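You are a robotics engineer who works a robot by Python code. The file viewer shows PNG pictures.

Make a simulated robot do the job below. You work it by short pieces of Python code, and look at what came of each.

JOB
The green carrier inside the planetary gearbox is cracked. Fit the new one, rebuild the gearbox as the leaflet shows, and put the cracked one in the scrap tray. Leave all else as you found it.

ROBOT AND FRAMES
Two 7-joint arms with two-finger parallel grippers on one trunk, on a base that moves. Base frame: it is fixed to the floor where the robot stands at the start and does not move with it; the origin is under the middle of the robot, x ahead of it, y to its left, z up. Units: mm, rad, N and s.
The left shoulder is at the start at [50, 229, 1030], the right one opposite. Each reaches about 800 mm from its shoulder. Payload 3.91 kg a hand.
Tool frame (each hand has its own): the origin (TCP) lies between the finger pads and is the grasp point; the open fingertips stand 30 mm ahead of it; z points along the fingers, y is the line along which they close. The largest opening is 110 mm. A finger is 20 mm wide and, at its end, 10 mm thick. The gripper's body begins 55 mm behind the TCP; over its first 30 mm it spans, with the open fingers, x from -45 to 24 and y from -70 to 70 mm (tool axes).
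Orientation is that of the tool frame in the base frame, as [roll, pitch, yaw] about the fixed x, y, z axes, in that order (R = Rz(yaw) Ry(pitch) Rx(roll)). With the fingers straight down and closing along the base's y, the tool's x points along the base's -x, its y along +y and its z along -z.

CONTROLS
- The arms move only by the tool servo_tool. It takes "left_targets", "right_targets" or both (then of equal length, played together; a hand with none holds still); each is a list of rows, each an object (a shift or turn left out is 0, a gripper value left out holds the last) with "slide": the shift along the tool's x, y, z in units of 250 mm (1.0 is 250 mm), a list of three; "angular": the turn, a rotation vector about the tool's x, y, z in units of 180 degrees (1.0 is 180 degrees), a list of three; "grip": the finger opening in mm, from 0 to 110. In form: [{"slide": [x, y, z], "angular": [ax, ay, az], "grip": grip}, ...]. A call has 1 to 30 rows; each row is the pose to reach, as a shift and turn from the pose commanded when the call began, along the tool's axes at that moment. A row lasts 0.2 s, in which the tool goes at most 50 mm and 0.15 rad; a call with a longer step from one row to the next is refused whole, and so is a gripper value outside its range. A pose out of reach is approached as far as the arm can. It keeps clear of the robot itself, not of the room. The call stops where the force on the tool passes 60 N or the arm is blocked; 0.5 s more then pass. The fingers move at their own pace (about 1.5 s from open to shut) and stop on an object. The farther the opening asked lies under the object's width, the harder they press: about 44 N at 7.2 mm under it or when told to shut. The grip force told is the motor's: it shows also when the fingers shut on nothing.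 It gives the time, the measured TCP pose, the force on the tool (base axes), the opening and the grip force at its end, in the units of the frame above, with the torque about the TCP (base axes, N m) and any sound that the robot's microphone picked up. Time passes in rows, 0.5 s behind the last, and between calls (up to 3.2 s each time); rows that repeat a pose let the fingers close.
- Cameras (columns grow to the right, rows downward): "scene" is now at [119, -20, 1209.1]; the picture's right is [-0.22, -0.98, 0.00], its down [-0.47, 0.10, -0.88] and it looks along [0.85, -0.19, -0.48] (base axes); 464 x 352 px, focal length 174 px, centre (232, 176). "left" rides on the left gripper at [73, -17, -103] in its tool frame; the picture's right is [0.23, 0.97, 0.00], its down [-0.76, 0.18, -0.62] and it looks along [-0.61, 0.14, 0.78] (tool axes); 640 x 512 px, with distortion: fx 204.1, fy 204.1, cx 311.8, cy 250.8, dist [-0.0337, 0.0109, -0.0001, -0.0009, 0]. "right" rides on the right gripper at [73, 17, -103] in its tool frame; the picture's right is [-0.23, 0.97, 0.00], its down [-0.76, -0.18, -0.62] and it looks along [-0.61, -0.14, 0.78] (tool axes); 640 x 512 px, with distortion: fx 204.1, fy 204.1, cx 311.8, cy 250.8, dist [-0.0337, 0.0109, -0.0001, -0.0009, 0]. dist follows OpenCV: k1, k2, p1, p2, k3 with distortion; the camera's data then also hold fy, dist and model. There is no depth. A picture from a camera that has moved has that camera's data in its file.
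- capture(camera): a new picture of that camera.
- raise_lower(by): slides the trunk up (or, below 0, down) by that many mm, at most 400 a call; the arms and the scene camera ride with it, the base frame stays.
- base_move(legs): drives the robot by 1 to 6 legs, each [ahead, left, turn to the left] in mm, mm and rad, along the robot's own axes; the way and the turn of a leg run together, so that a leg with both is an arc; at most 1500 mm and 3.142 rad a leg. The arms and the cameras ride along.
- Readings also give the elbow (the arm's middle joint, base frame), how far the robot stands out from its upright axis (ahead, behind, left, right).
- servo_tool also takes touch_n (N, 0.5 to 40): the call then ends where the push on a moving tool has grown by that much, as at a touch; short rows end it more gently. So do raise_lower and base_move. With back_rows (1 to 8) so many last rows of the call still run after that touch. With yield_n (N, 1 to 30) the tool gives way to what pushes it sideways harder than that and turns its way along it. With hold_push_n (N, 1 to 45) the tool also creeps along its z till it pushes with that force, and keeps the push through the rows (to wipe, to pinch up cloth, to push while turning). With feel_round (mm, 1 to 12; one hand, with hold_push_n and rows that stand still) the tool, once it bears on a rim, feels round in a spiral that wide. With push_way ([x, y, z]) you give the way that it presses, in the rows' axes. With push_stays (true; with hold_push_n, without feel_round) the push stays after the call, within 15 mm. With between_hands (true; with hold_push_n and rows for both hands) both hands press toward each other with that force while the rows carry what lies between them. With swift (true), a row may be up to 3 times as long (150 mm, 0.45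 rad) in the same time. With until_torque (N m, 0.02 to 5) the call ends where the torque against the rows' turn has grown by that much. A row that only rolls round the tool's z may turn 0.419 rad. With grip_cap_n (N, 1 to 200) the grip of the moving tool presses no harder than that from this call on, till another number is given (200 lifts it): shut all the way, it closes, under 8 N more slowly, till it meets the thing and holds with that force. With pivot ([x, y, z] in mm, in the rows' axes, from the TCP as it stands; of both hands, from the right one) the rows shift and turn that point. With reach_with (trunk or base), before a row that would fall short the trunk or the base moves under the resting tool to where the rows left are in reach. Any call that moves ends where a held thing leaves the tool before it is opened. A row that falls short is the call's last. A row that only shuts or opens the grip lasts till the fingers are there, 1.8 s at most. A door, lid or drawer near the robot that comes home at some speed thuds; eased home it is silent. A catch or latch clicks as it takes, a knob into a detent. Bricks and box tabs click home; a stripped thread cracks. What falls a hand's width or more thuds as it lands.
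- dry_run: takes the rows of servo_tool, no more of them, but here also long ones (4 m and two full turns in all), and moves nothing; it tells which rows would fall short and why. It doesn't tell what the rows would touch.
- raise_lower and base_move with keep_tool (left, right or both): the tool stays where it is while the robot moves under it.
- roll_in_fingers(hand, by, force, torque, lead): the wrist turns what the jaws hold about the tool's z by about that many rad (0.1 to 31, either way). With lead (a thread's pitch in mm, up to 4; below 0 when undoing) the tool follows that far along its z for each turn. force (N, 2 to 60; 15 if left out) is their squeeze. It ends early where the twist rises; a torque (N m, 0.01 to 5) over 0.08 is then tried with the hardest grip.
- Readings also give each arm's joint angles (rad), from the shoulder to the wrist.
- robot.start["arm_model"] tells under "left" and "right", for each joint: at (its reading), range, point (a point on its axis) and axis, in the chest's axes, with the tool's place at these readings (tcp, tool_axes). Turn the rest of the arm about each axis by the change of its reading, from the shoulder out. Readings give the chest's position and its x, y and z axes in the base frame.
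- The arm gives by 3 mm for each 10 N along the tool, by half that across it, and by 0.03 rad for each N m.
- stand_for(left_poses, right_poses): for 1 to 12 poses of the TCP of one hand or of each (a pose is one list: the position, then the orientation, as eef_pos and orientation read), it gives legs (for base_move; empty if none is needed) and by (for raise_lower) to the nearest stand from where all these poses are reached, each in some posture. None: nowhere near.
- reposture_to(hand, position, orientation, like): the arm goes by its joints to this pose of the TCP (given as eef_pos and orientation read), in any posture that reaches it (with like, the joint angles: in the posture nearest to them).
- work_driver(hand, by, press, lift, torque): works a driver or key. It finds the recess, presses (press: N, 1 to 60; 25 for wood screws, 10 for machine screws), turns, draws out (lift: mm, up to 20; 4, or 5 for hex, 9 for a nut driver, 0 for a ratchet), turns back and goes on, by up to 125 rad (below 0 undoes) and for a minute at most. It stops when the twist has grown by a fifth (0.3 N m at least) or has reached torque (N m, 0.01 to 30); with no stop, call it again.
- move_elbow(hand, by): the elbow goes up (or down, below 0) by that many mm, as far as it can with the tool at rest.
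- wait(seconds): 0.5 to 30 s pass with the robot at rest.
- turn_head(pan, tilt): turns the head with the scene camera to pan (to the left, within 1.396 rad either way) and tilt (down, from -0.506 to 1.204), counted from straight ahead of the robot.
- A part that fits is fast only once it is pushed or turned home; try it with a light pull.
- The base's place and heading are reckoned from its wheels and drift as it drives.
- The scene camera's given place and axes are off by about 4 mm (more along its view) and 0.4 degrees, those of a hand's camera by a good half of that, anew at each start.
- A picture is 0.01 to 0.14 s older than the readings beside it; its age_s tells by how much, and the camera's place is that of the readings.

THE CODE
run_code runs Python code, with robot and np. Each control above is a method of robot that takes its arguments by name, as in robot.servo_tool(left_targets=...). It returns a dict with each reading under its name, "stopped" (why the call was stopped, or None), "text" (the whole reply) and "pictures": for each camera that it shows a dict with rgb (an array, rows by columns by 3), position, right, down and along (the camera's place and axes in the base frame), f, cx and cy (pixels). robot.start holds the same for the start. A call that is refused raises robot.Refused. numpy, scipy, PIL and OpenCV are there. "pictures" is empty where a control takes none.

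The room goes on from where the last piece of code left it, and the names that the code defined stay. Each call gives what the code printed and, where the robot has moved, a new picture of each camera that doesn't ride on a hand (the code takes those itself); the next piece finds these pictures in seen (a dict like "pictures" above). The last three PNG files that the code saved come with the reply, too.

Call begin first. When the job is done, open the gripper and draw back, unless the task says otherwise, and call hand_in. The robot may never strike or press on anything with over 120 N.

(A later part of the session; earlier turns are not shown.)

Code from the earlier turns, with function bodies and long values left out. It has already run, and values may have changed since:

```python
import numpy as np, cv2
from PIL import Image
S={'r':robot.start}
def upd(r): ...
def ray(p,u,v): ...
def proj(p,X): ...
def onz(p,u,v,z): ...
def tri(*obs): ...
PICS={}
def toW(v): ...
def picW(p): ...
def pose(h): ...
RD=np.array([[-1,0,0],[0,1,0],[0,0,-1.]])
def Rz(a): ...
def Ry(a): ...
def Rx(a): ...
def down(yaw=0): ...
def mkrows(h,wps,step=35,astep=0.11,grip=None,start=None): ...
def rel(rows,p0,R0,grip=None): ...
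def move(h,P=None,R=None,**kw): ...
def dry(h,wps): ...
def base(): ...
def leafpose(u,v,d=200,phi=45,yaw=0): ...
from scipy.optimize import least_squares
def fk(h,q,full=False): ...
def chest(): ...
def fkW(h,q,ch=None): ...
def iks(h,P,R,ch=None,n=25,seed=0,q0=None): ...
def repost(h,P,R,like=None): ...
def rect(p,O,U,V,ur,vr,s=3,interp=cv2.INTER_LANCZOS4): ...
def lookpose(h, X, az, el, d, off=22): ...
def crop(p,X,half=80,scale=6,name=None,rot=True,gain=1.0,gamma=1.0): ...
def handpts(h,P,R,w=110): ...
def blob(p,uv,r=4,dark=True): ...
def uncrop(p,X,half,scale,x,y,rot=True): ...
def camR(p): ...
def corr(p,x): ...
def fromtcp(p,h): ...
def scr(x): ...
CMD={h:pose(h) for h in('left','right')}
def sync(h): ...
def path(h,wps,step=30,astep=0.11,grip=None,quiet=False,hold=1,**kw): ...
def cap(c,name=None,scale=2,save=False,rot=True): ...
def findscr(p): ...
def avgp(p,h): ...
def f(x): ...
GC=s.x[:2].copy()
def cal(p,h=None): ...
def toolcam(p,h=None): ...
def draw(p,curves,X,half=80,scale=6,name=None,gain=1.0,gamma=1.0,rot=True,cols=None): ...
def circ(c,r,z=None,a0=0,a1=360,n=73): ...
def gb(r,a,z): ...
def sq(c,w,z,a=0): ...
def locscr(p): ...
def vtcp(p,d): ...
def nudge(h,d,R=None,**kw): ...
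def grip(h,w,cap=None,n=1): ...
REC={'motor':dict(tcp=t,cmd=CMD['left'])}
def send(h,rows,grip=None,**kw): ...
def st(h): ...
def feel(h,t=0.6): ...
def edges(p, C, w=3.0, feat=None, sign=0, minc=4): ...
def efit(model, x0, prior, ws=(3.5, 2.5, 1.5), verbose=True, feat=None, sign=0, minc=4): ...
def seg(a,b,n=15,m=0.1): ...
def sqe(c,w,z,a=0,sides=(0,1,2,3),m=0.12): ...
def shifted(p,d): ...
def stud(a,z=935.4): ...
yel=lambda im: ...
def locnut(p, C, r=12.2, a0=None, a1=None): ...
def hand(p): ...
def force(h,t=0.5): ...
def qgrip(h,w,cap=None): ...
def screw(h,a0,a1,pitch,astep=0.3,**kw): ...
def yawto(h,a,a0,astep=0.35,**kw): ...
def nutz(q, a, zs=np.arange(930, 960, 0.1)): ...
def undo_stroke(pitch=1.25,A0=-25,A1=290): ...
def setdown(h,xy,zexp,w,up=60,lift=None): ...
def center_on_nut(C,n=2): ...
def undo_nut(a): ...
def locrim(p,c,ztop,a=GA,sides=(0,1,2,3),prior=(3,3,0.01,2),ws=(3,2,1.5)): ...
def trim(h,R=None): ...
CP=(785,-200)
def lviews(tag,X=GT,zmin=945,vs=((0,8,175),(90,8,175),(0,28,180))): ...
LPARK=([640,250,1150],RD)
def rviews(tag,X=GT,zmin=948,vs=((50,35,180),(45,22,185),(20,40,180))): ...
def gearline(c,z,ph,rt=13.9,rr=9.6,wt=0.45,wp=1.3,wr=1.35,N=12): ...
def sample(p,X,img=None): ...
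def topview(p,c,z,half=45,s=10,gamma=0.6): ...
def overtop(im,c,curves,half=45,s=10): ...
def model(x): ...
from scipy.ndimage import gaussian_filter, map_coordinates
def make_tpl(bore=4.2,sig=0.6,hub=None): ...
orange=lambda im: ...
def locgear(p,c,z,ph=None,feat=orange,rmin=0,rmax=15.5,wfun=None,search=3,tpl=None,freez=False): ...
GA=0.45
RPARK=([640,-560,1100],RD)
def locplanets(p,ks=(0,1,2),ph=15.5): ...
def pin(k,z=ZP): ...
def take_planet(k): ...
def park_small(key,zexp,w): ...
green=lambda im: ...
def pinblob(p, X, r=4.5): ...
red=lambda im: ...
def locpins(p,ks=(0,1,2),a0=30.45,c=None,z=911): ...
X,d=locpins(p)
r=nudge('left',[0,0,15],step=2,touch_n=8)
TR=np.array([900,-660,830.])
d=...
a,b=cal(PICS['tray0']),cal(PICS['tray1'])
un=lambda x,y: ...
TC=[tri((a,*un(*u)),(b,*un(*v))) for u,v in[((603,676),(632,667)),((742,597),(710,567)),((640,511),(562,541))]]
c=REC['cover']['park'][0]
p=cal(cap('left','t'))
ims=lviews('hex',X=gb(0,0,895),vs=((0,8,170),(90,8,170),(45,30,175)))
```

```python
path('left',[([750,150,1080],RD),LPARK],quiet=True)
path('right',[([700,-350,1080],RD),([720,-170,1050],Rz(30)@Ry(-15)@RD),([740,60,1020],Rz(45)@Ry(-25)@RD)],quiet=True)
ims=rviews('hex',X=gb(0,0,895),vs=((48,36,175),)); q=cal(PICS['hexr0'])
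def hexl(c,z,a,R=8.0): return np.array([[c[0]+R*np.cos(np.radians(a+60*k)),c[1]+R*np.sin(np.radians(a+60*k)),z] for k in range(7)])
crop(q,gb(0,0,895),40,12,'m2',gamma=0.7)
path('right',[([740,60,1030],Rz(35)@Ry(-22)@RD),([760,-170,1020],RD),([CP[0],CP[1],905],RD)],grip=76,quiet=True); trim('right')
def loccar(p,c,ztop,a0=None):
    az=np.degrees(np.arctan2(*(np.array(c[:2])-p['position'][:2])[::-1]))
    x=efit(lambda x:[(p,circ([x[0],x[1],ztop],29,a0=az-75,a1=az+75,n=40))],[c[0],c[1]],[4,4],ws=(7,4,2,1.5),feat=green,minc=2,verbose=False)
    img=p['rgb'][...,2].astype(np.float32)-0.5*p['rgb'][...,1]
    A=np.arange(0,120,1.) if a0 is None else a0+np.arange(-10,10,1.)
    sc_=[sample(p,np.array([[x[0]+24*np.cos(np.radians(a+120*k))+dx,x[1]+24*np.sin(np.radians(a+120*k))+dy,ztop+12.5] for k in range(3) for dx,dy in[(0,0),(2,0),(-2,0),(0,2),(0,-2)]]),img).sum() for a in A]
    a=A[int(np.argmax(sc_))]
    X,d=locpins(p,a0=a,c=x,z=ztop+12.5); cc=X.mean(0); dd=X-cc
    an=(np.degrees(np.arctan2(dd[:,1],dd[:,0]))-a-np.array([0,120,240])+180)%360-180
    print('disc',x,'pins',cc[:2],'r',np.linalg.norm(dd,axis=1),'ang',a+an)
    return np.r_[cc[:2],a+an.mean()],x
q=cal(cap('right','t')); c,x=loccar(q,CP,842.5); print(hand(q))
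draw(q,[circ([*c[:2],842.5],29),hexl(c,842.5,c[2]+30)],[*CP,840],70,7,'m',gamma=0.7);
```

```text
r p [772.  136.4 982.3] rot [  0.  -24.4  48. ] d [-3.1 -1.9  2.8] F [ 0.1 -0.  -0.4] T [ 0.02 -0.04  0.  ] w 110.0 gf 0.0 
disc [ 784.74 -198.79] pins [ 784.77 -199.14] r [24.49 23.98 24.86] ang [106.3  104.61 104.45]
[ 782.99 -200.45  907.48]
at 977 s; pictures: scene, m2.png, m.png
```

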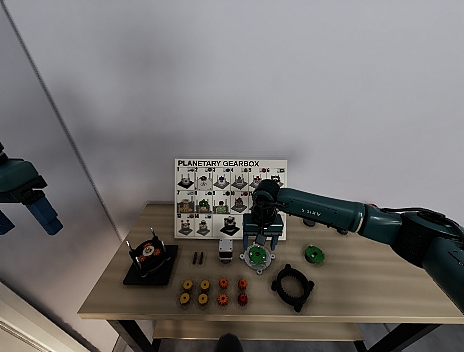

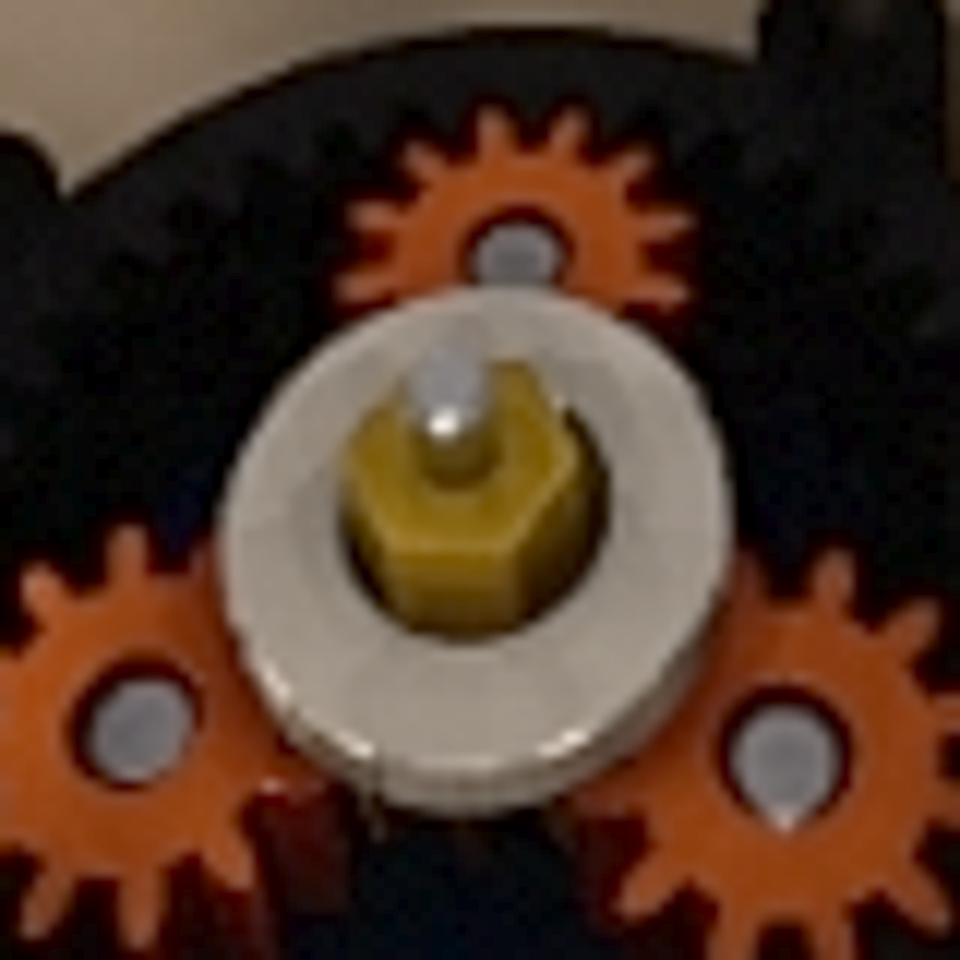

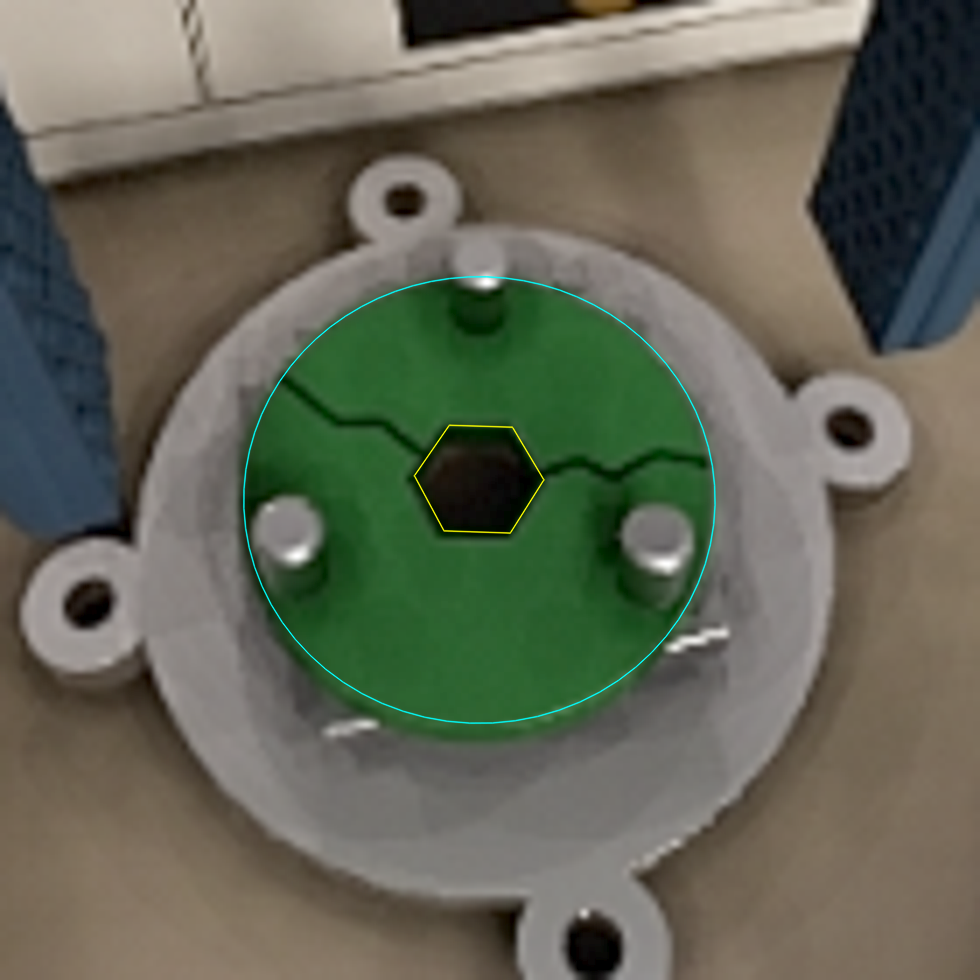

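```python
e=c[:2]-hand(q)[:2]; nudge('right',[e[0],e[1],0],quiet=True)
r=nudge('right',[0,0,867-hand(q)[2]],step=3,touch_n=4); assert not r['stopped']
grip('right',0,cap=20)
r=nudge('right',[0,0,10],step=2,touch_n=6); assert not r['stopped']
nudge('right',[0,0,80],step=15,quiet=True)
OP=(720,-500)
REC['old2']=setdown('right',OP,851,76,up=60)
q=cal(cap('right','t')); crop(q,[*OP,825],60,6,'m2',gamma=0.7)
move('right',[783,-392,912],RD,step=15)
# height of the new carrier from the earlier views
def model(x):
    out=[]
    for n in('n0','n1','n2','n5','n6','n7'):
        p=cal(PICS[n],'right'); az=np.degrees(np.arctan2(*(x[:2]-p['position'][:2])[::-1]))
        out.append((p,circ([x[0],x[1],x[2]],29,a0=az-70,a1=az+70,n=30)))
    return out
x=efit(model,[783,-392,840],[5,5,5],ws=(9,6,4,2.5),feat=green,minc=2)
q=cal(cap('right','t')); c,xx=loccar(q,x,x[2]); print(hand(q))
draw(q,[circ([*c[:2],x[2]],29),hexl(c,x[2],c[2]+30)],[*c[:2],840],60,8,'m',gamma=0.7);
```

```text
r p [ 786.2 -198.5  866.9] rot [ 0.3 -0.1  0.2] d [-0.5  0.2  2.4] F [0.8 0.7 0.3] T [-0.02  0.01  0.02] w 75.9 gf 0.1 
r p [ 786.1 -198.6  866.8] rot [ 0.3 -0.1  0.2] d [-0.7  0.1  2.3] F [0.2 0.8 0.1] T [0.01 0.01 0.02] w 57.5 gf 17.1 
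r p [ 785.4 -199.   878. ] rot [ 0.3 -0.1  0.2] d [-1.4 -0.3  3.5] F [0.2 0.7 0.4] T [0.01 0.02 0.03] w 57.5 gf 17.3 
r p [ 718.9 -499.8  850.1] rot [-0.  -0.2 -0.3] d [-1.1  0.2  0. ] F [-1.2 -0.4  1.1] T [ 0.03 -0.01  0.  ] w 57.5 gf 17.4 ['stopped in row 15 (right hand) TOUCH']
r p [ 781.5 -391.9  914.4] rot [-0.1 -0.2 -0.3] d [-1.5  0.1  2.4] F [ 0.3 -0.2  0.4] T [ 0.02 -0.01  0.01] w 75.2 gf 0.0 
fit [ 791.05 -394.8   838.23] n 160 / 180 med 0.23
disc [ 791.02 -395.12] pins [ 790.92 -395.82] r [24.42 24.79 24.99] ang [15.29 14.26 15.51]
[ 781.35 -391.64  914.12]
at 999 s; pictures: scene, m2.png, m.png
```

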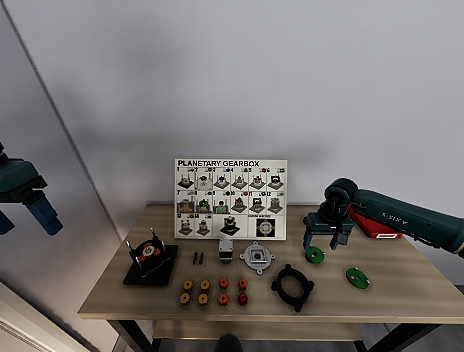

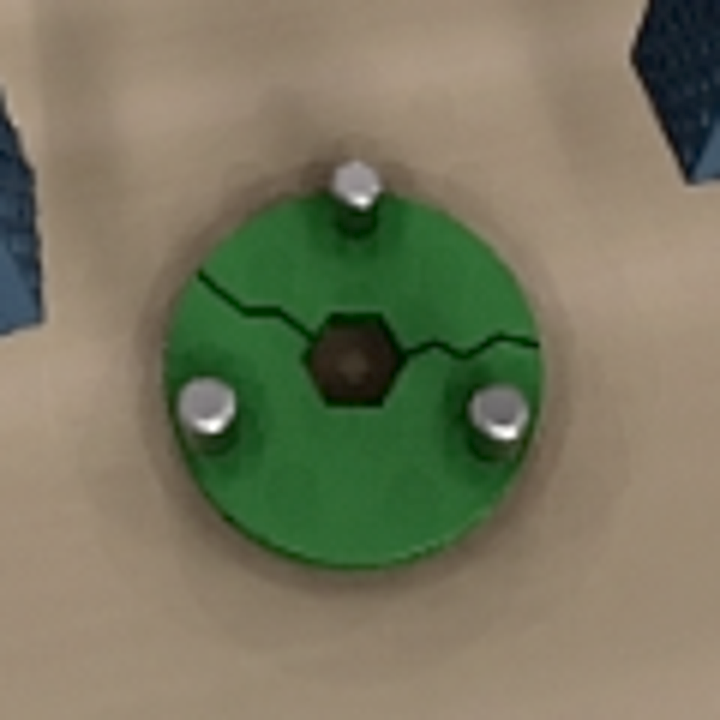

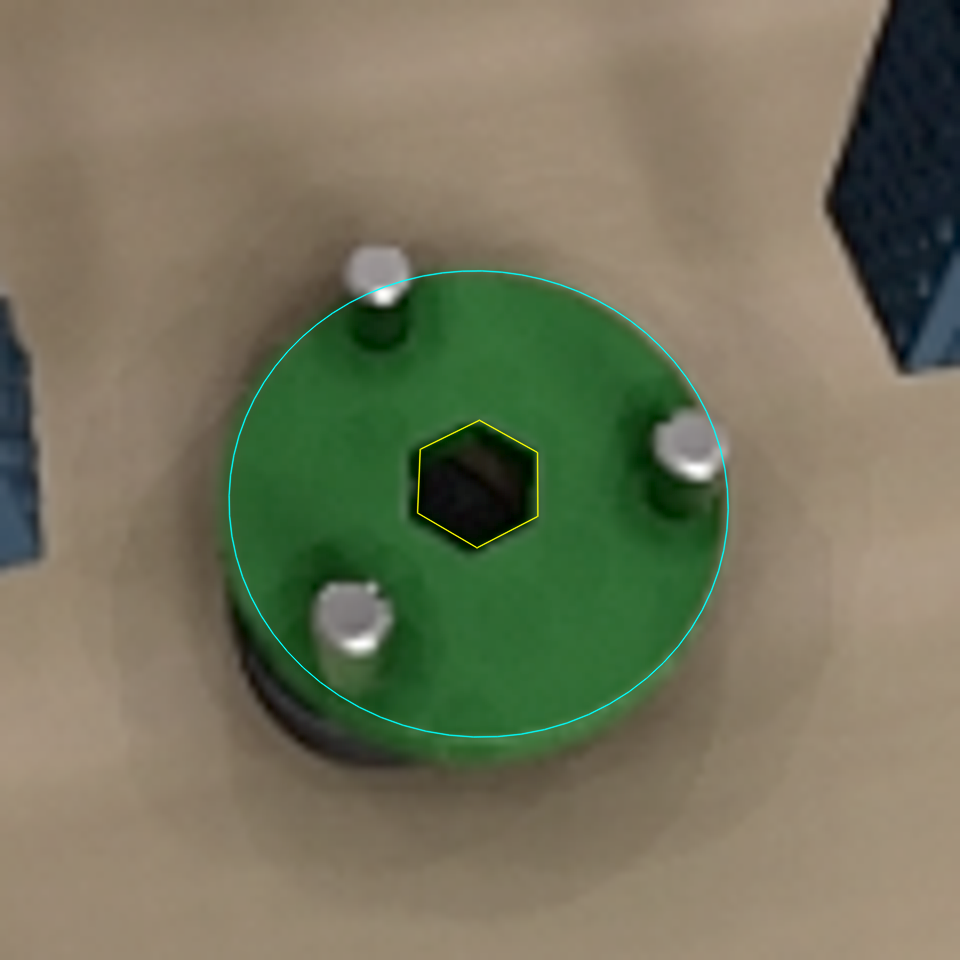

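```python
PN=[cal(PICS[n],'right') for n in('n0','n1','n2','n5','n6','n7','t')]
T3=[]
for k in range(3):
    X0=np.array([789.5+24*np.cos(np.radians(15+120*k)),-395+24*np.sin(np.radians(15+120*k)),853])
    for it in range(2):
        X0,e=tri(*[(p,*pinblob(p,X0)) for p in PN])
    print(X0,e); T3.append(X0)
T3=np.array(T3); print(T3.mean(0),np.linalg.norm(T3-T3.mean(0),axis=1))
cN=T3.mean(0); zN=cN[2]-12.3
ims=[draw(p,[circ([*cN[:2],zN],29),circ([*cN[:2],zN-7],29)],[*cN[:2],838],50,5,gamma=0.6) for p in (PN[1],PN[2],PN[4])]
Image.fromarray(np.hstack(ims)).save('m.png')
```

```text
[ 813.5 -389.   854.3] [1.5, 1.8, 4.3, 1.8, 2.4, 0.7, 1.1]
[ 773.7 -377.5  851.5] [0.6, 0.7, 1.4, 0.7, 0.4, 0.1, 0.6]
[ 783.5 -419.5  852.3] [0.3, 1.0, 0.6, 1.9, 1.8, 1.0, 0.5]
[ 790.23 -395.33  852.7 ] [24.17 24.35 25.09]
at 999 s; pictures: m.png
```

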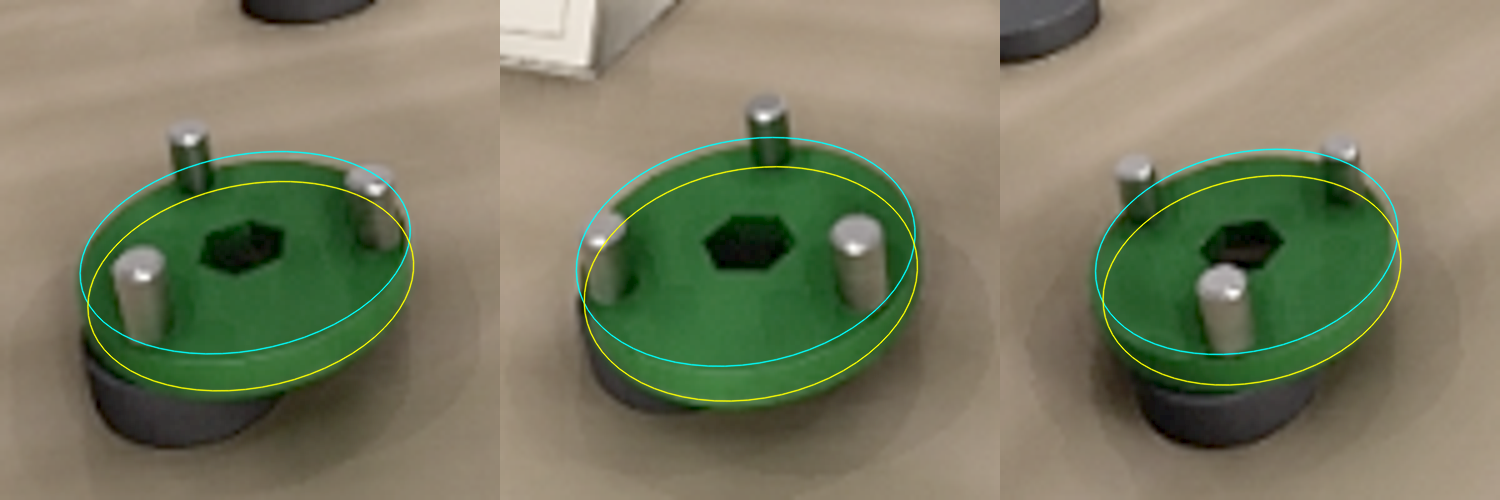

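```python
move('right',[791.5,-395,895],down(-30),step=8,quiet=True); trim('right')
q=cal(cap('right','t')); c,xx=loccar(q,[790,-395],839.5,15); e=(c[:2]+xx)/2-hand(q)[:2]; print(e,hand(q))
nudge('right',[e[0],e[1],0],quiet=True)
r=nudge('right',[0,0,863.3-hand(q)[2]],step=3,touch_n=4); assert not r['stopped']
grip('right',0,cap=20)
r=nudge('right',[0,0,10],step=2,touch_n=6); assert not r['stopped']
q=cal(cap('right','t')); crop(q,hand(q)-[0,0,25],70,6,'m2',gamma=0.7)
nudge('right',[0,0,45],step=15,quiet=True)
move('right',None,down(-60),quiet=True)
REC['new1']=setdown('right',(786,-199),865,72,up=45)
q=cal(cap('right','t')); c,xx=loccar(q,CP,842.5); crop(q,[*CP,835],80,6,'m',gamma=0.7);
```

```text
disc [ 790.46 -393.41] pins [ 790.48 -393.58] r [24.04 24.35 24.36] ang [14.6  14.16 14.99]
[0.15 1.05] [ 790.31 -394.54  895.37]
r p [ 789.5 -394.1  865.6] rot [  0.1   0.  -29.9] d [-2.1 -0.1  2.7] F [-0.   0.6 -0.4] T [ 0.   -0.02  0.01] w 75.2 gf 0.1 
r p [ 789.5 -394.3  865.5] rot [  0.1   0.  -29.9] d [-2.2 -0.3  2.6] F [ 0.5  0.4 -0.2] T [0.01 0.01 0.01] w 57.4 gf 17.2 
r p [ 790.1 -393.8  873. ] rot [  0.2   0.  -29.9] d [-1.5  0.1  0.1] F [-0.5  0.  -0.3] T [-0.05 -0.01 -0.03] w 57.4 gf 17.7 
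r p [ 783.2 -198.9  867.6] rot [  0.2   0.  -59.9] d [-2.8  0.1  0. ] F [-0.1  0.7  0.9] T [0.01 0.02 0.02] w 57.4 gf 17.9 ['stopped in row 10 (right hand) TOUCH']
disc [ 784.66 -199.39] pins [ 785.33 -201.3 ] r [26.22 26.97 26.51] ang [105.38 105.6  106.9 ]
at 1018 s; pictures: scene, m2.png, m.png
```

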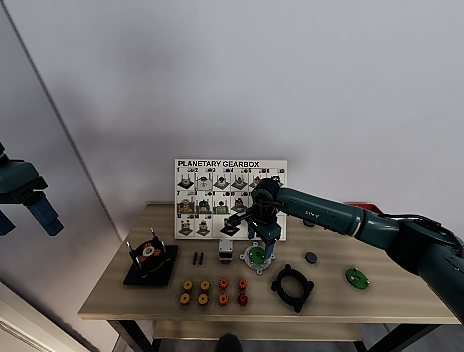

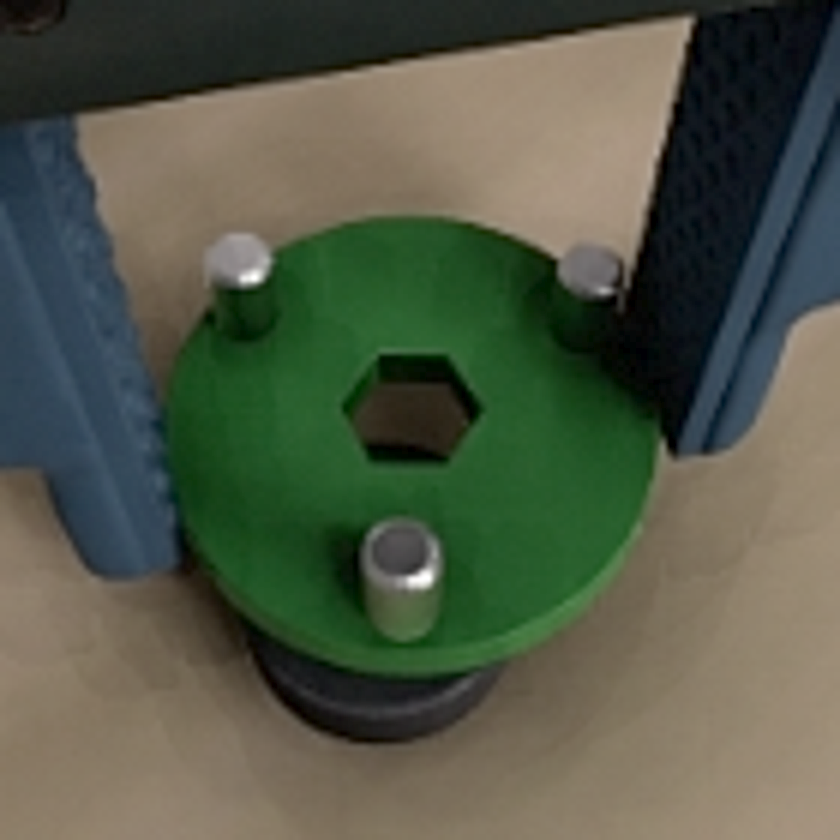

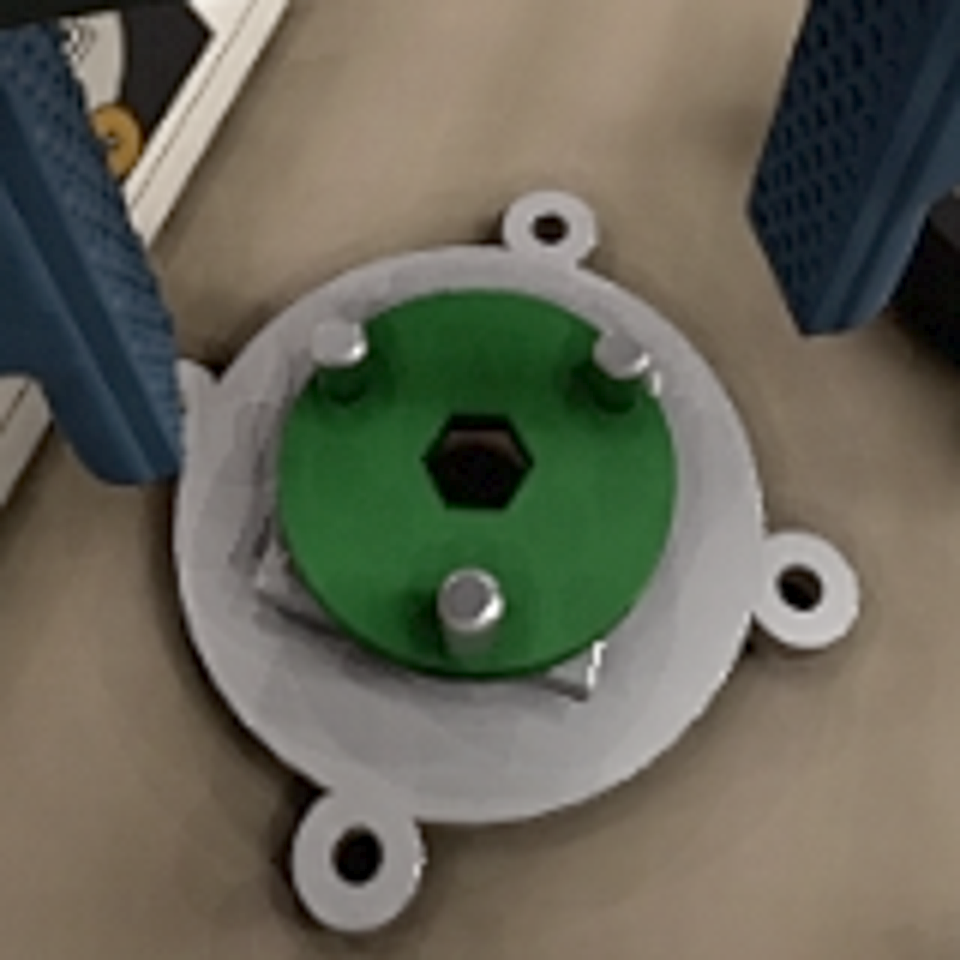

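```python
path('right',[([*CMD['right'][0][:2],1020],None),([720,-400,1060],RD),RPARK],quiet=True)
HV=[cal(PICS[n]) for n in('hexl0','hexl1','hexl2','hexr0')]
outer=lambda X:(np.linalg.norm(X[:,:2]-GC,axis=1)>23).astype(float)
for z in(884,887):
  for p in HV:
    o=np.array([locgear(p,pin(k),z,15.5,wfun=outer) for k in range(3)]); c=o[:,:2].mean(0); d=o[:,:2]-c
    print(z,c-GC,np.linalg.norm(d,axis=1),np.degrees(np.arctan2(d[:,1],d[:,0]))%120,o[:,2],o[:,3])
path('left',[([720,100,1050],RD),([CP[0],CP[1],1000],RD),([CP[0],CP[1],900],RD)],grip=70,quiet=True); trim('left')
def lochex(p,c,z,a):
    # dark hex hole in the green top face
    def model(x):
        H=hexl(x,z,x[2],x[3]); return [(p,seg(H[k],H[k+1],7,0.2)) for k in range(6)]
    return efit(model,[c[0],c[1],a,8.2],[3,3,5,0.5],ws=(3.5,2.5,1.5),feat=lambda im:im[...,1]-0.5*im[...,0],minc=1,verbose=False)
p=cal(cap('left','t')); h=lochex(p,[784.7,-199.4],842.5,15); print(h,hand(p))
draw(p,[circ([*h[:2],842.5],29),hexl(h,842.5,h[2],h[3])],[*CP,840],60,8,'m',gamma=0.7);
```

```text
884 [-0.33  0.54] [24.03 24.37 24.25] [30.2  30.05 30.82] [15.51 16.48 15.17] [0.1  0.09 0.09]
884 [-0.66  1.23] [24.08 24.24 24.2 ] [30.08 29.96 30.36] [15.36 16.27 15.88] [0.09 0.1  0.08]
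884 [0.84 1.05] [24.09 24.43 24.25] [30.06 30.11 30.78] [15.71 16.21 15.41] [0.13 0.09 0.07]
884 [0.71 1.3 ] [24.08 24.5  24.3 ] [30.15 30.14 31.01] [15.7  16.37 15.35] [0.14 0.11 0.11]
887 [-0.71  0.55] [23.65 23.98 23.86] [30.19 30.09 30.83] [15.51 16.48 15.13] [0.09 0.09 0.09]
887 [-0.68  0.89] [23.7  23.87 23.8 ] [30.06 30.01 30.38] [15.39 16.28 15.89] [0.09 0.1  0.08]
887 [-0.24  0.01] [23.58 23.96 23.76] [30.05 30.06 30.86] [15.78 16.19 15.46] [0.12 0.09 0.08]
887 [-0.62 -0.13] [23.59 24.   23.79] [30.16 30.18 31.04] [15.6  16.28 15.5 ] [0.13 0.13 0.13]
[ 784.53 -199.54   14.78    8.08] [ 784.93 -198.57  897.73]
at 1028 s; pictures: scene, m.png
```

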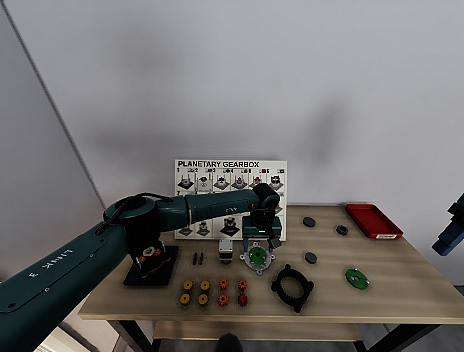

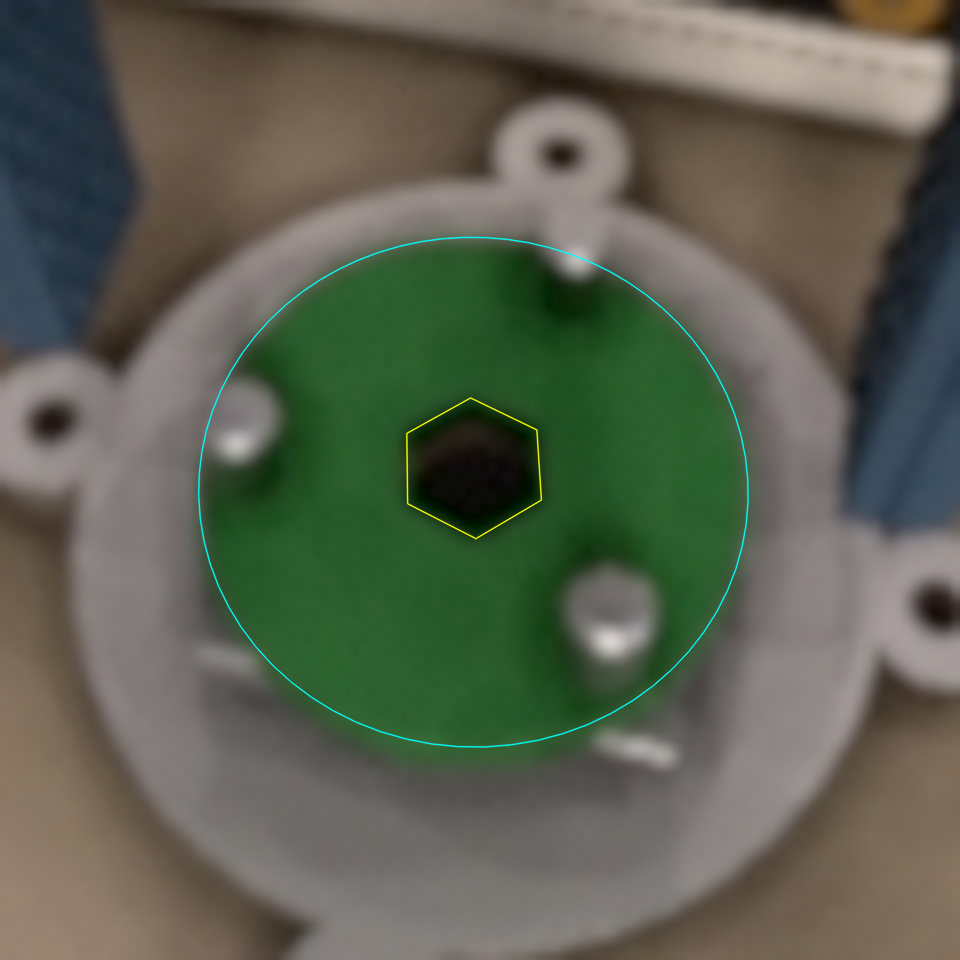

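```python
e=h[:2]-hand(p)[:2]; nudge('left',[e[0],e[1],0],quiet=True)
r=nudge('left',[0,0,864.2-hand(p)[2]],step=3,touch_n=4); assert not r['stopped']
grip('left',0,cap=25)
r=nudge('left',[0,0,10],step=2,touch_n=6); assert not r['stopped']
path('left',[([*CMD['left'][0][:2],1000],None),([GC[0],GC[1],1000],down(46))],quiet=True)
move('left',[GC[0],GC[1],945],step=8); trim('left')
def handcam(p):
    # camera in a frame at the TCP with the axes of W at yaw 0 (x ahead, y left, z up)
    t=toolcam(p); q=dict(t)
    for k in('position','right','down','along'): q[k]=RD@t[k]
    return q
def inhand_car(p,zt=-21.5):
    q=handcam(p); h=lochex(q,[0,0],zt,15)
    X,d=locpins(q,a0=-15,c=[0,0],z=zt+12.5); cc=X.mean(0); dd=X-cc
    print('hex',h,'pins',cc[:2],np.linalg.norm(dd,axis=1),np.degrees(np.arctan2(dd[:,1],dd[:,0]))%120-120); return h,q
pn=cal(cap('left','new_up'))
for n in('car_grasp','car_up','new_up'): h,q=inhand_car(cal(PICS[n]))
Image.fromarray(np.hstack([np.array(crop(handcam(cal(PICS[n])),[0,0,-30],100,4,gamma=0.6)) for n in('car_up','new_up')])).save('m.png')
```

```text
l p [ 782.5 -199.3  864.6] rot [-0.3  0.   0. ] d [-2.1  1.7 -1.9] F [ 0.7 -0.2 -0.4] T [-0.    0.02  0.02] w 69.9 gf 0.1 
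l p [ 784.7 -199.6  865.7] rot [-0.3  0.   0. ] d [ 0.1  1.4 -0.8] F [-0.4 -0.1 -0.6] T [0.02 0.03 0.04] w 57.6 gf 21.4 
l p [ 783.3 -200.3  874.1] rot [-0.3  0.   0. ] d [-1.3  0.6 -2.4] F [-0.1 -0.5  0.2] T [0.01 0.02 0.01] w 57.6 gf 21.7 
l p [756.3 147.1 942. ] rot [ 0.1  0.  46.2] d [-2.4  1.7 -3. ] F [0.3 0.3 0.4] T [ 0.02  0.01 -0.01] w 57.6 gf 21.9 
hex [ 0.05  0.18 15.11  9.51] pins [ 0.16 -0.3 ] [24.31 23.26 23.76] [-13.53 -13.41 -15.66]
hex [ 0.21 -0.12 14.32  8.03] pins [ 0.07 -0.22] [24.21 23.2  23.81] [-13.12 -13.37 -15.35]
hex [-0.07 -0.32 15.22  8.  ] pins [-0.43 -0.5 ] [23.99 23.06 23.68] [-13.87 -14.26 -16.01]
at 1041 s; pictures: scene, m.png
```

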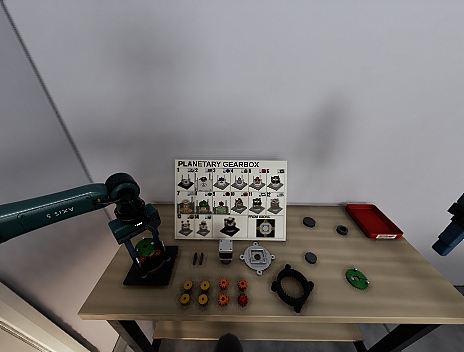

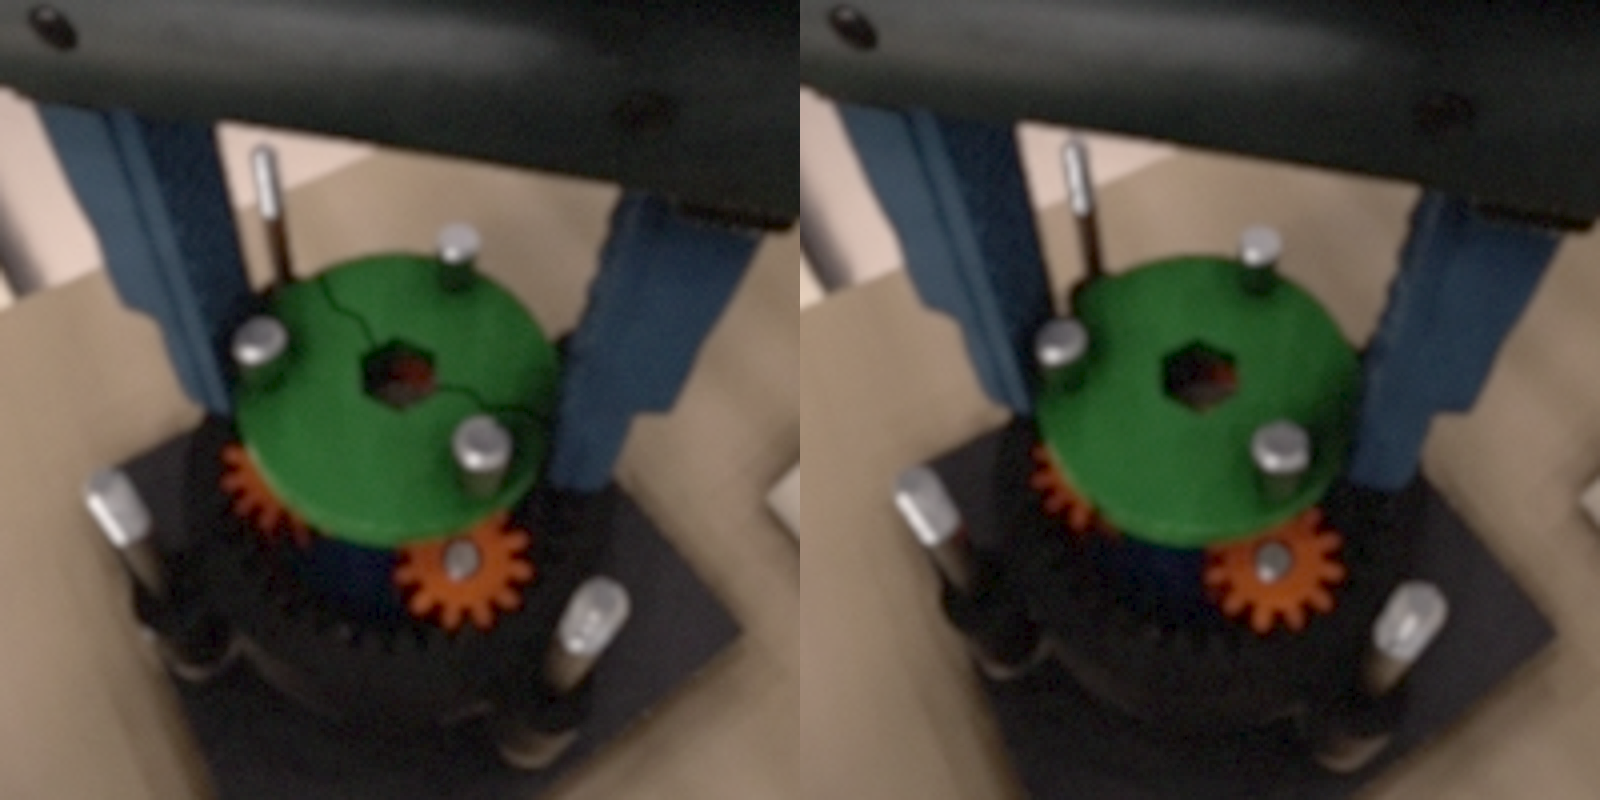

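```python
def studpatch(p,a,z0=919,z1=940):
    C=stud(a); v=C[:2]-p['position'][:2]; v/=np.linalg.norm(v); t=np.array([-v[1],v[0],0])
    g=np.mgrid[-4.5:4.51:0.5,z0:z1+.01:0.5].reshape(2,-1).T
    return np.array([C[0],C[1],0])+g[:,:1]*t+g[:,1:]*np.array([0,0,1.])
def flatpatch(c,z,r,f=None,st_=0.6):
    g=np.mgrid[-r:r+.01:st_,-r:r+.01:st_].reshape(2,-1).T; g=g[np.linalg.norm(g,axis=1)<=r]; X=np.c_[g+np.array(c[:2]),np.full(len(g),z)]
    return X if f is None else X[f(X)]
def gray(p): return cv2.GaussianBlur(p['rgb'].astype(np.float32).mean(2),(0,0),0.7)
def match(ref,cur,patches,prior=1.5,verbose=True):
    gr,gc=gray(ref),gray(cur)
    def smp(g,p,X): m=proj(p,X); return map_coordinates(g,[m[:,1],m[:,0]],order=1)
    nz=lambda v:(v-v.mean())/(v.std()+1e-6)/np.sqrt(len(v))
    R0=[nz(smp(gr,ref,X)) for X in patches]
    def f(d):
        q=shifted(cur,d); return np.r_[np.concatenate([nz(smp(gc,q,X))-r0 for X,r0 in zip(patches,R0)])*20,d/prior]
    best=min(((f(np.array([a,b,0.]))**2).sum(),a,b) for a in np.arange(-3,3.1,1) for b in np.arange(-3,3.1,1))
    d0=np.array([best[1],best[2],0.]); s=least_squares(lambda d:f(d0+d),np.zeros(3),jac='3-point'); d=d0+s.x
    q=shifted(cur,d)
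    if verbose: print('match d',d,'ncc',np.array([nz(smp(gc,q,X))@r0 for X,r0 in zip(patches,R0)]))
    return q
ref=cal(PICS['car_grasp']); tgt=np.r_[GC-(Rz(45.6)@np.array([0.21,-0.12,0]))[:2],920.0]
ref=shifted(ref,tgt-hand(ref)); REFCAR=ref
def carpatches(p): return [studpatch(p,a) for a in(90,180,270)]+[flatpatch(pin(2),885.5,16,lambda X:(X[:,1]<GC[1]-26))]
q=match(ref,cal(PICS['car_up']),carpatches(ref)); print(hand(q))
q=match(ref,pn,carpatches(ref)); print(hand(q))
want=GC-(Rz(46)@np.array([-0.15,-0.35,0]))[:2]
e=want-hand(q)[:2]; print(want,e)
nudge('left',[e[0],e[1],0],down(46.1),quiet=True); nudge('left',[0,0,930.5-hand(q)[2]],step=2,touch_n=3)
p=cal(cap('left','t')); q=match(ref,p,carpatches(ref)); print(hand(q),want-hand(q)[:2])
draw(q,[X[[0,len(X)//2,-1]] for X in carpatches(ref)],gb(0,0,905),110,4,'m',gamma=0.6);
```

```text
match d [-0.49  0.87  0.24] ncc [0.25 0.89 0.97 0.78]
[758.11 145.69 945.51]
match d [-0.49  0.32  2.62] ncc [0.37 0.86 0.94 0.81]
[756.86 147.56 945.13]
[758.57 145.76] [ 1.71 -1.8 ]
l p [759.6 145.9 926.7] rot [ 0.1  0.  46. ] d [-0.8  2.3 -3.7] F [ 0.1  0.8 -0.9] T [ 0.03 -0.01 -0.01] w 57.6 gf 21.4 
match d [-0.67  0.65 -7.84] ncc [0.97 0.67 0.73 0.68]
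[759.04 146.89 919.07] [-0.47 -1.13]
at 1043 s; pictures: scene, m.png
```

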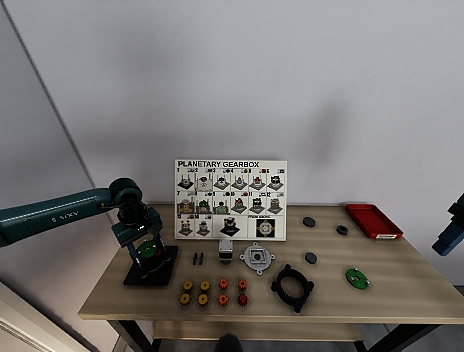

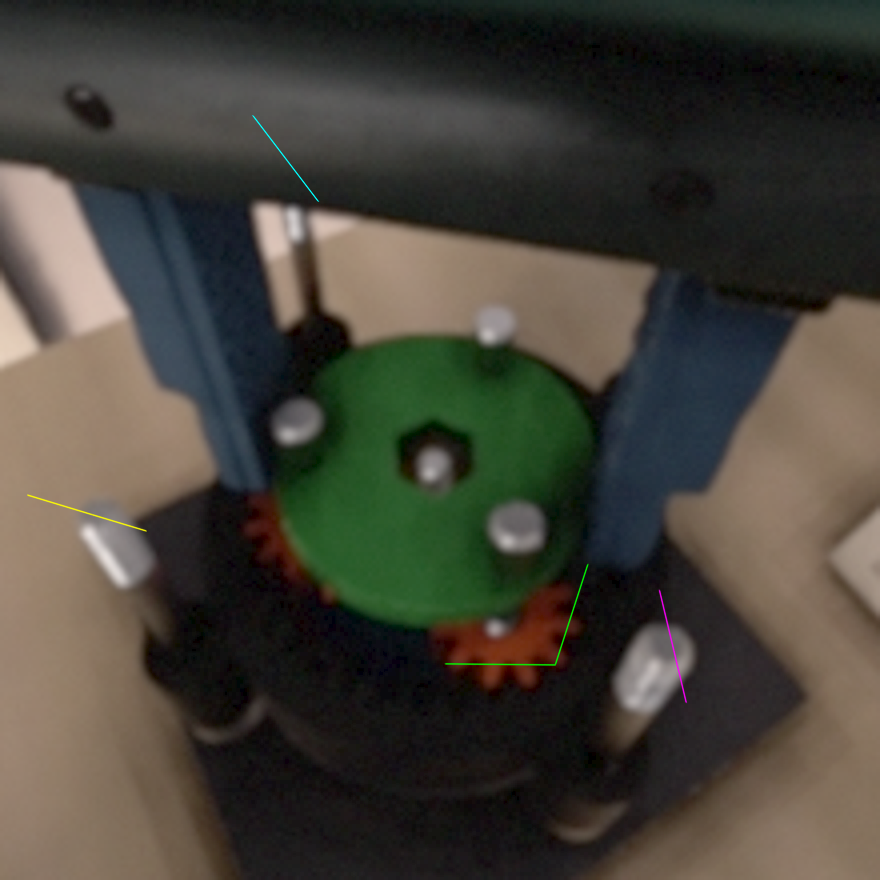

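```python
def corner(sa,sl): return flatpatch(gb(0,0,0)+Rz(GA)@np.array([65*sa,65*sl,0]),829,12,st_=1.0)
def carpatches(p): return [studpatch(p,a) for a in(180,270)]+[flatpatch(pin(2),885.5,16,lambda X:(X[:,1]<GC[1]-27)),corner(1,-1)]
for n in('car_up','new_up','t'):
    q=match(ref,cal(PICS[n]),carpatches(ref),prior=0.7); print(n,hand(q),want-hand(q)[:2])
```

```text
match d [-0.37  0.88 -0.81] ncc [0.9  0.97 0.86 1.  ]
car_up [758.23 145.7  944.46] [0.35 0.06]
match d [-0.33  0.39  0.29] ncc [0.89 0.96 0.91 1.  ]
new_up [757.02 147.63 942.81] [ 1.55 -1.87]
match d [-0.62  0.46  0.19] ncc [0.96 0.97 0.95 1.  ]
t [759.1  146.69 927.1 ] [-0.53 -0.93]
at 1043 s; pictures: none, as the robot has not moved
```

```python
def servo_to(want,ref,patches,tol=0.2,n=4,prior=0.7):
    for k in range(n):
        p=cal(cap('left','t')); q=match(ref,p,patches,prior=prior); e=want-hand(q)[:2]; print('   hand',hand(q),'err',e)
        if np.linalg.norm(e)<tol: break
        assert np.linalg.norm(e)<5
        nudge('left',[e[0],e[1],0],quiet=True)
    return q
q=servo_to(want,ref,carpatches(ref))
r=nudge('left',[0,0,-10],step=0.7,touch_n=4)
p=cal(cap('left','t')); q=match(ref,p,carpatches(ref),prior=0.7); print(hand(q)); crop(p,gb(0,0,900),70,7,'m',gamma=0.6);
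```

```text
match d [-0.62  0.45  0.19] ncc [0.96 0.97 0.95 1.  ]
   hand [759.1  146.69 927.1 ] err [-0.53 -0.93]
match d [0.57 0.98 0.15] ncc [0.96 0.98 0.96 1.  ]
   hand [759.08 145.05 927.01] err [-0.51  0.71]
match d [ 0.04  0.54 -0.31] ncc [0.96 0.99 0.93 1.  ]
   hand [757.91 146.08 927.6 ] err [ 0.66 -0.32]
match d [0.55 0.6  0.37] ncc [0.97 0.97 0.95 1.  ]
   hand [758.65 145.49 927.77] err [-0.08  0.27]
l p [757.9 142.7 921.7] rot [ 0.1  0.  46. ] d [-2.1 -0.7  0. ] F [-0.6 -0.2  0. ] T [-0.01 -0.02 -0.04] w 57.6 gf 22.2 ['stopped in row 14 (left hand) TOUCH']
match d [ 1.05  1.46 -0.41] ncc [0.99 0.98 0.98 1.  ]
[758.65 144.85 921.01]
at 1049 s; pictures: scene, m.png
```

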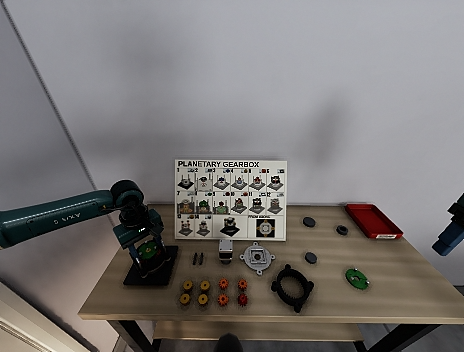

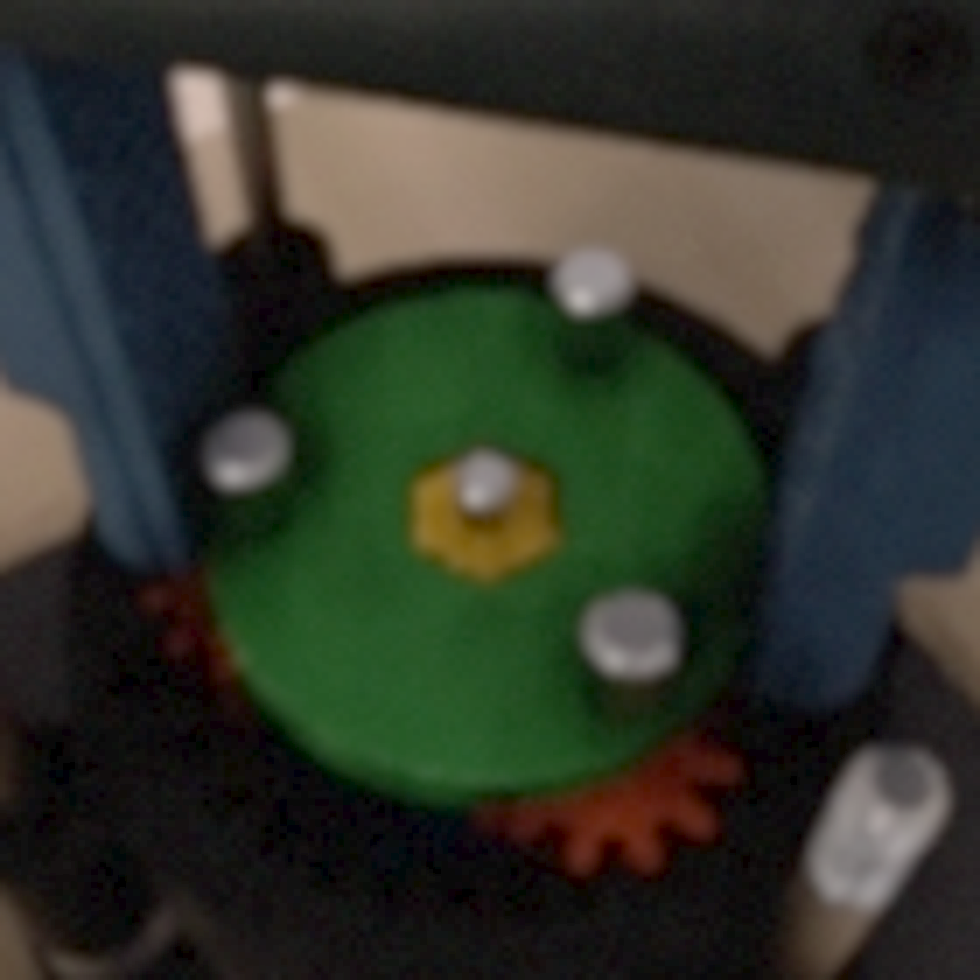

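```python
def press(h,F=8,maxd=6,stepz=0.8):
    z0=CMD[h][0][2]
    while CMD[h][0][2]>z0-maxd:
        nudge(h,[0,0,-stepz],quiet=True); heard=[l for l in S['r']['text'].split('\n') if 'heard' in l]; f=force(h)
        print('   z',pose(h)[0][2],'cmd',round(CMD[h][0][2],1),f.round(1),heard or '')
        if f[2]>F: break
press('left',7)
p=cal(cap('left','t')); q=match(ref,p,carpatches(ref),prior=0.7); print(hand(q)); inhand_car(p)
nudge('left',[0,0,2.2],quiet=True); print(force('left'))
grip('left',68); nudge('left',[0,0,50],step=6)
ims=lviews('newcar',X=gb(0,0,900),vs=((0,8,175),(45,30,180)))
Image.fromarray(np.hstack(ims)).save('m2.png')
for n in('carl0','newcarl0','carl1','newcarl1'):
    p=cal(PICS[n]); X,d=locpins(p); cc=X.mean(0); dd=X-cc; print(n,d,np.linalg.norm(dd,axis=1),np.degrees(np.arctan2(dd[:,1],dd[:,0]))%120)
```

```text
z 921.3 cmd 920.9 [ 0.1 -0.4  0.3] 
   z 921.2 cmd 920.1 [0.3 0.2 2.1] 
   z 921.2 cmd 919.3 [-0.2  0.3  2.4] 
   z 921.0 cmd 918.5 [-1.4  0.3  6.5] 
   z 921.0 cmd 917.7 [-0.5  0.6  7.2] 
match d [ 0.71  0.46 -0.35] ncc [0.99 0.99 0.98 1.  ]
[759.04 145.43 920.63]
hex [-0.5  -0.06 13.05  9.49] pins [-0.23 -0.51] [24.03 23.1  23.72] [-13.71 -14.08 -15.84]
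[-0.12  0.2   2.97]
l p [760.2 143.6 919.9] rot [ 0.1  0.  46. ] d [ 0.2  0.3 -0. ] F [0.  0.8 0.3] T [0.02 0.   0.  ] w 67.4 gf 0.0 
l p [758.5 143.4 968.7] rot [ 0.  0. 46.] d [-1.5  0.1 -1.2] F [-0.4  0.4  0. ] T [-0.02  0.01  0.  ] w 67.4 gf 0.0 
carl0 [-1.6   0.83] [23.73 24.08 23.82] [30.35 30.6  31.21]
newcarl0 [-0.61  0.36] [23.81 23.77 23.95] [31.08 30.62 30.77]
carl1 [-0.89  0.83] [23.88 23.76 23.79] [30.86 30.96 30.67]
newcarl1 [1.32 0.04] [24.31 24.03 24.05] [30.94 31.25 30.53]
at 1062 s; pictures: scene, m2.png
```

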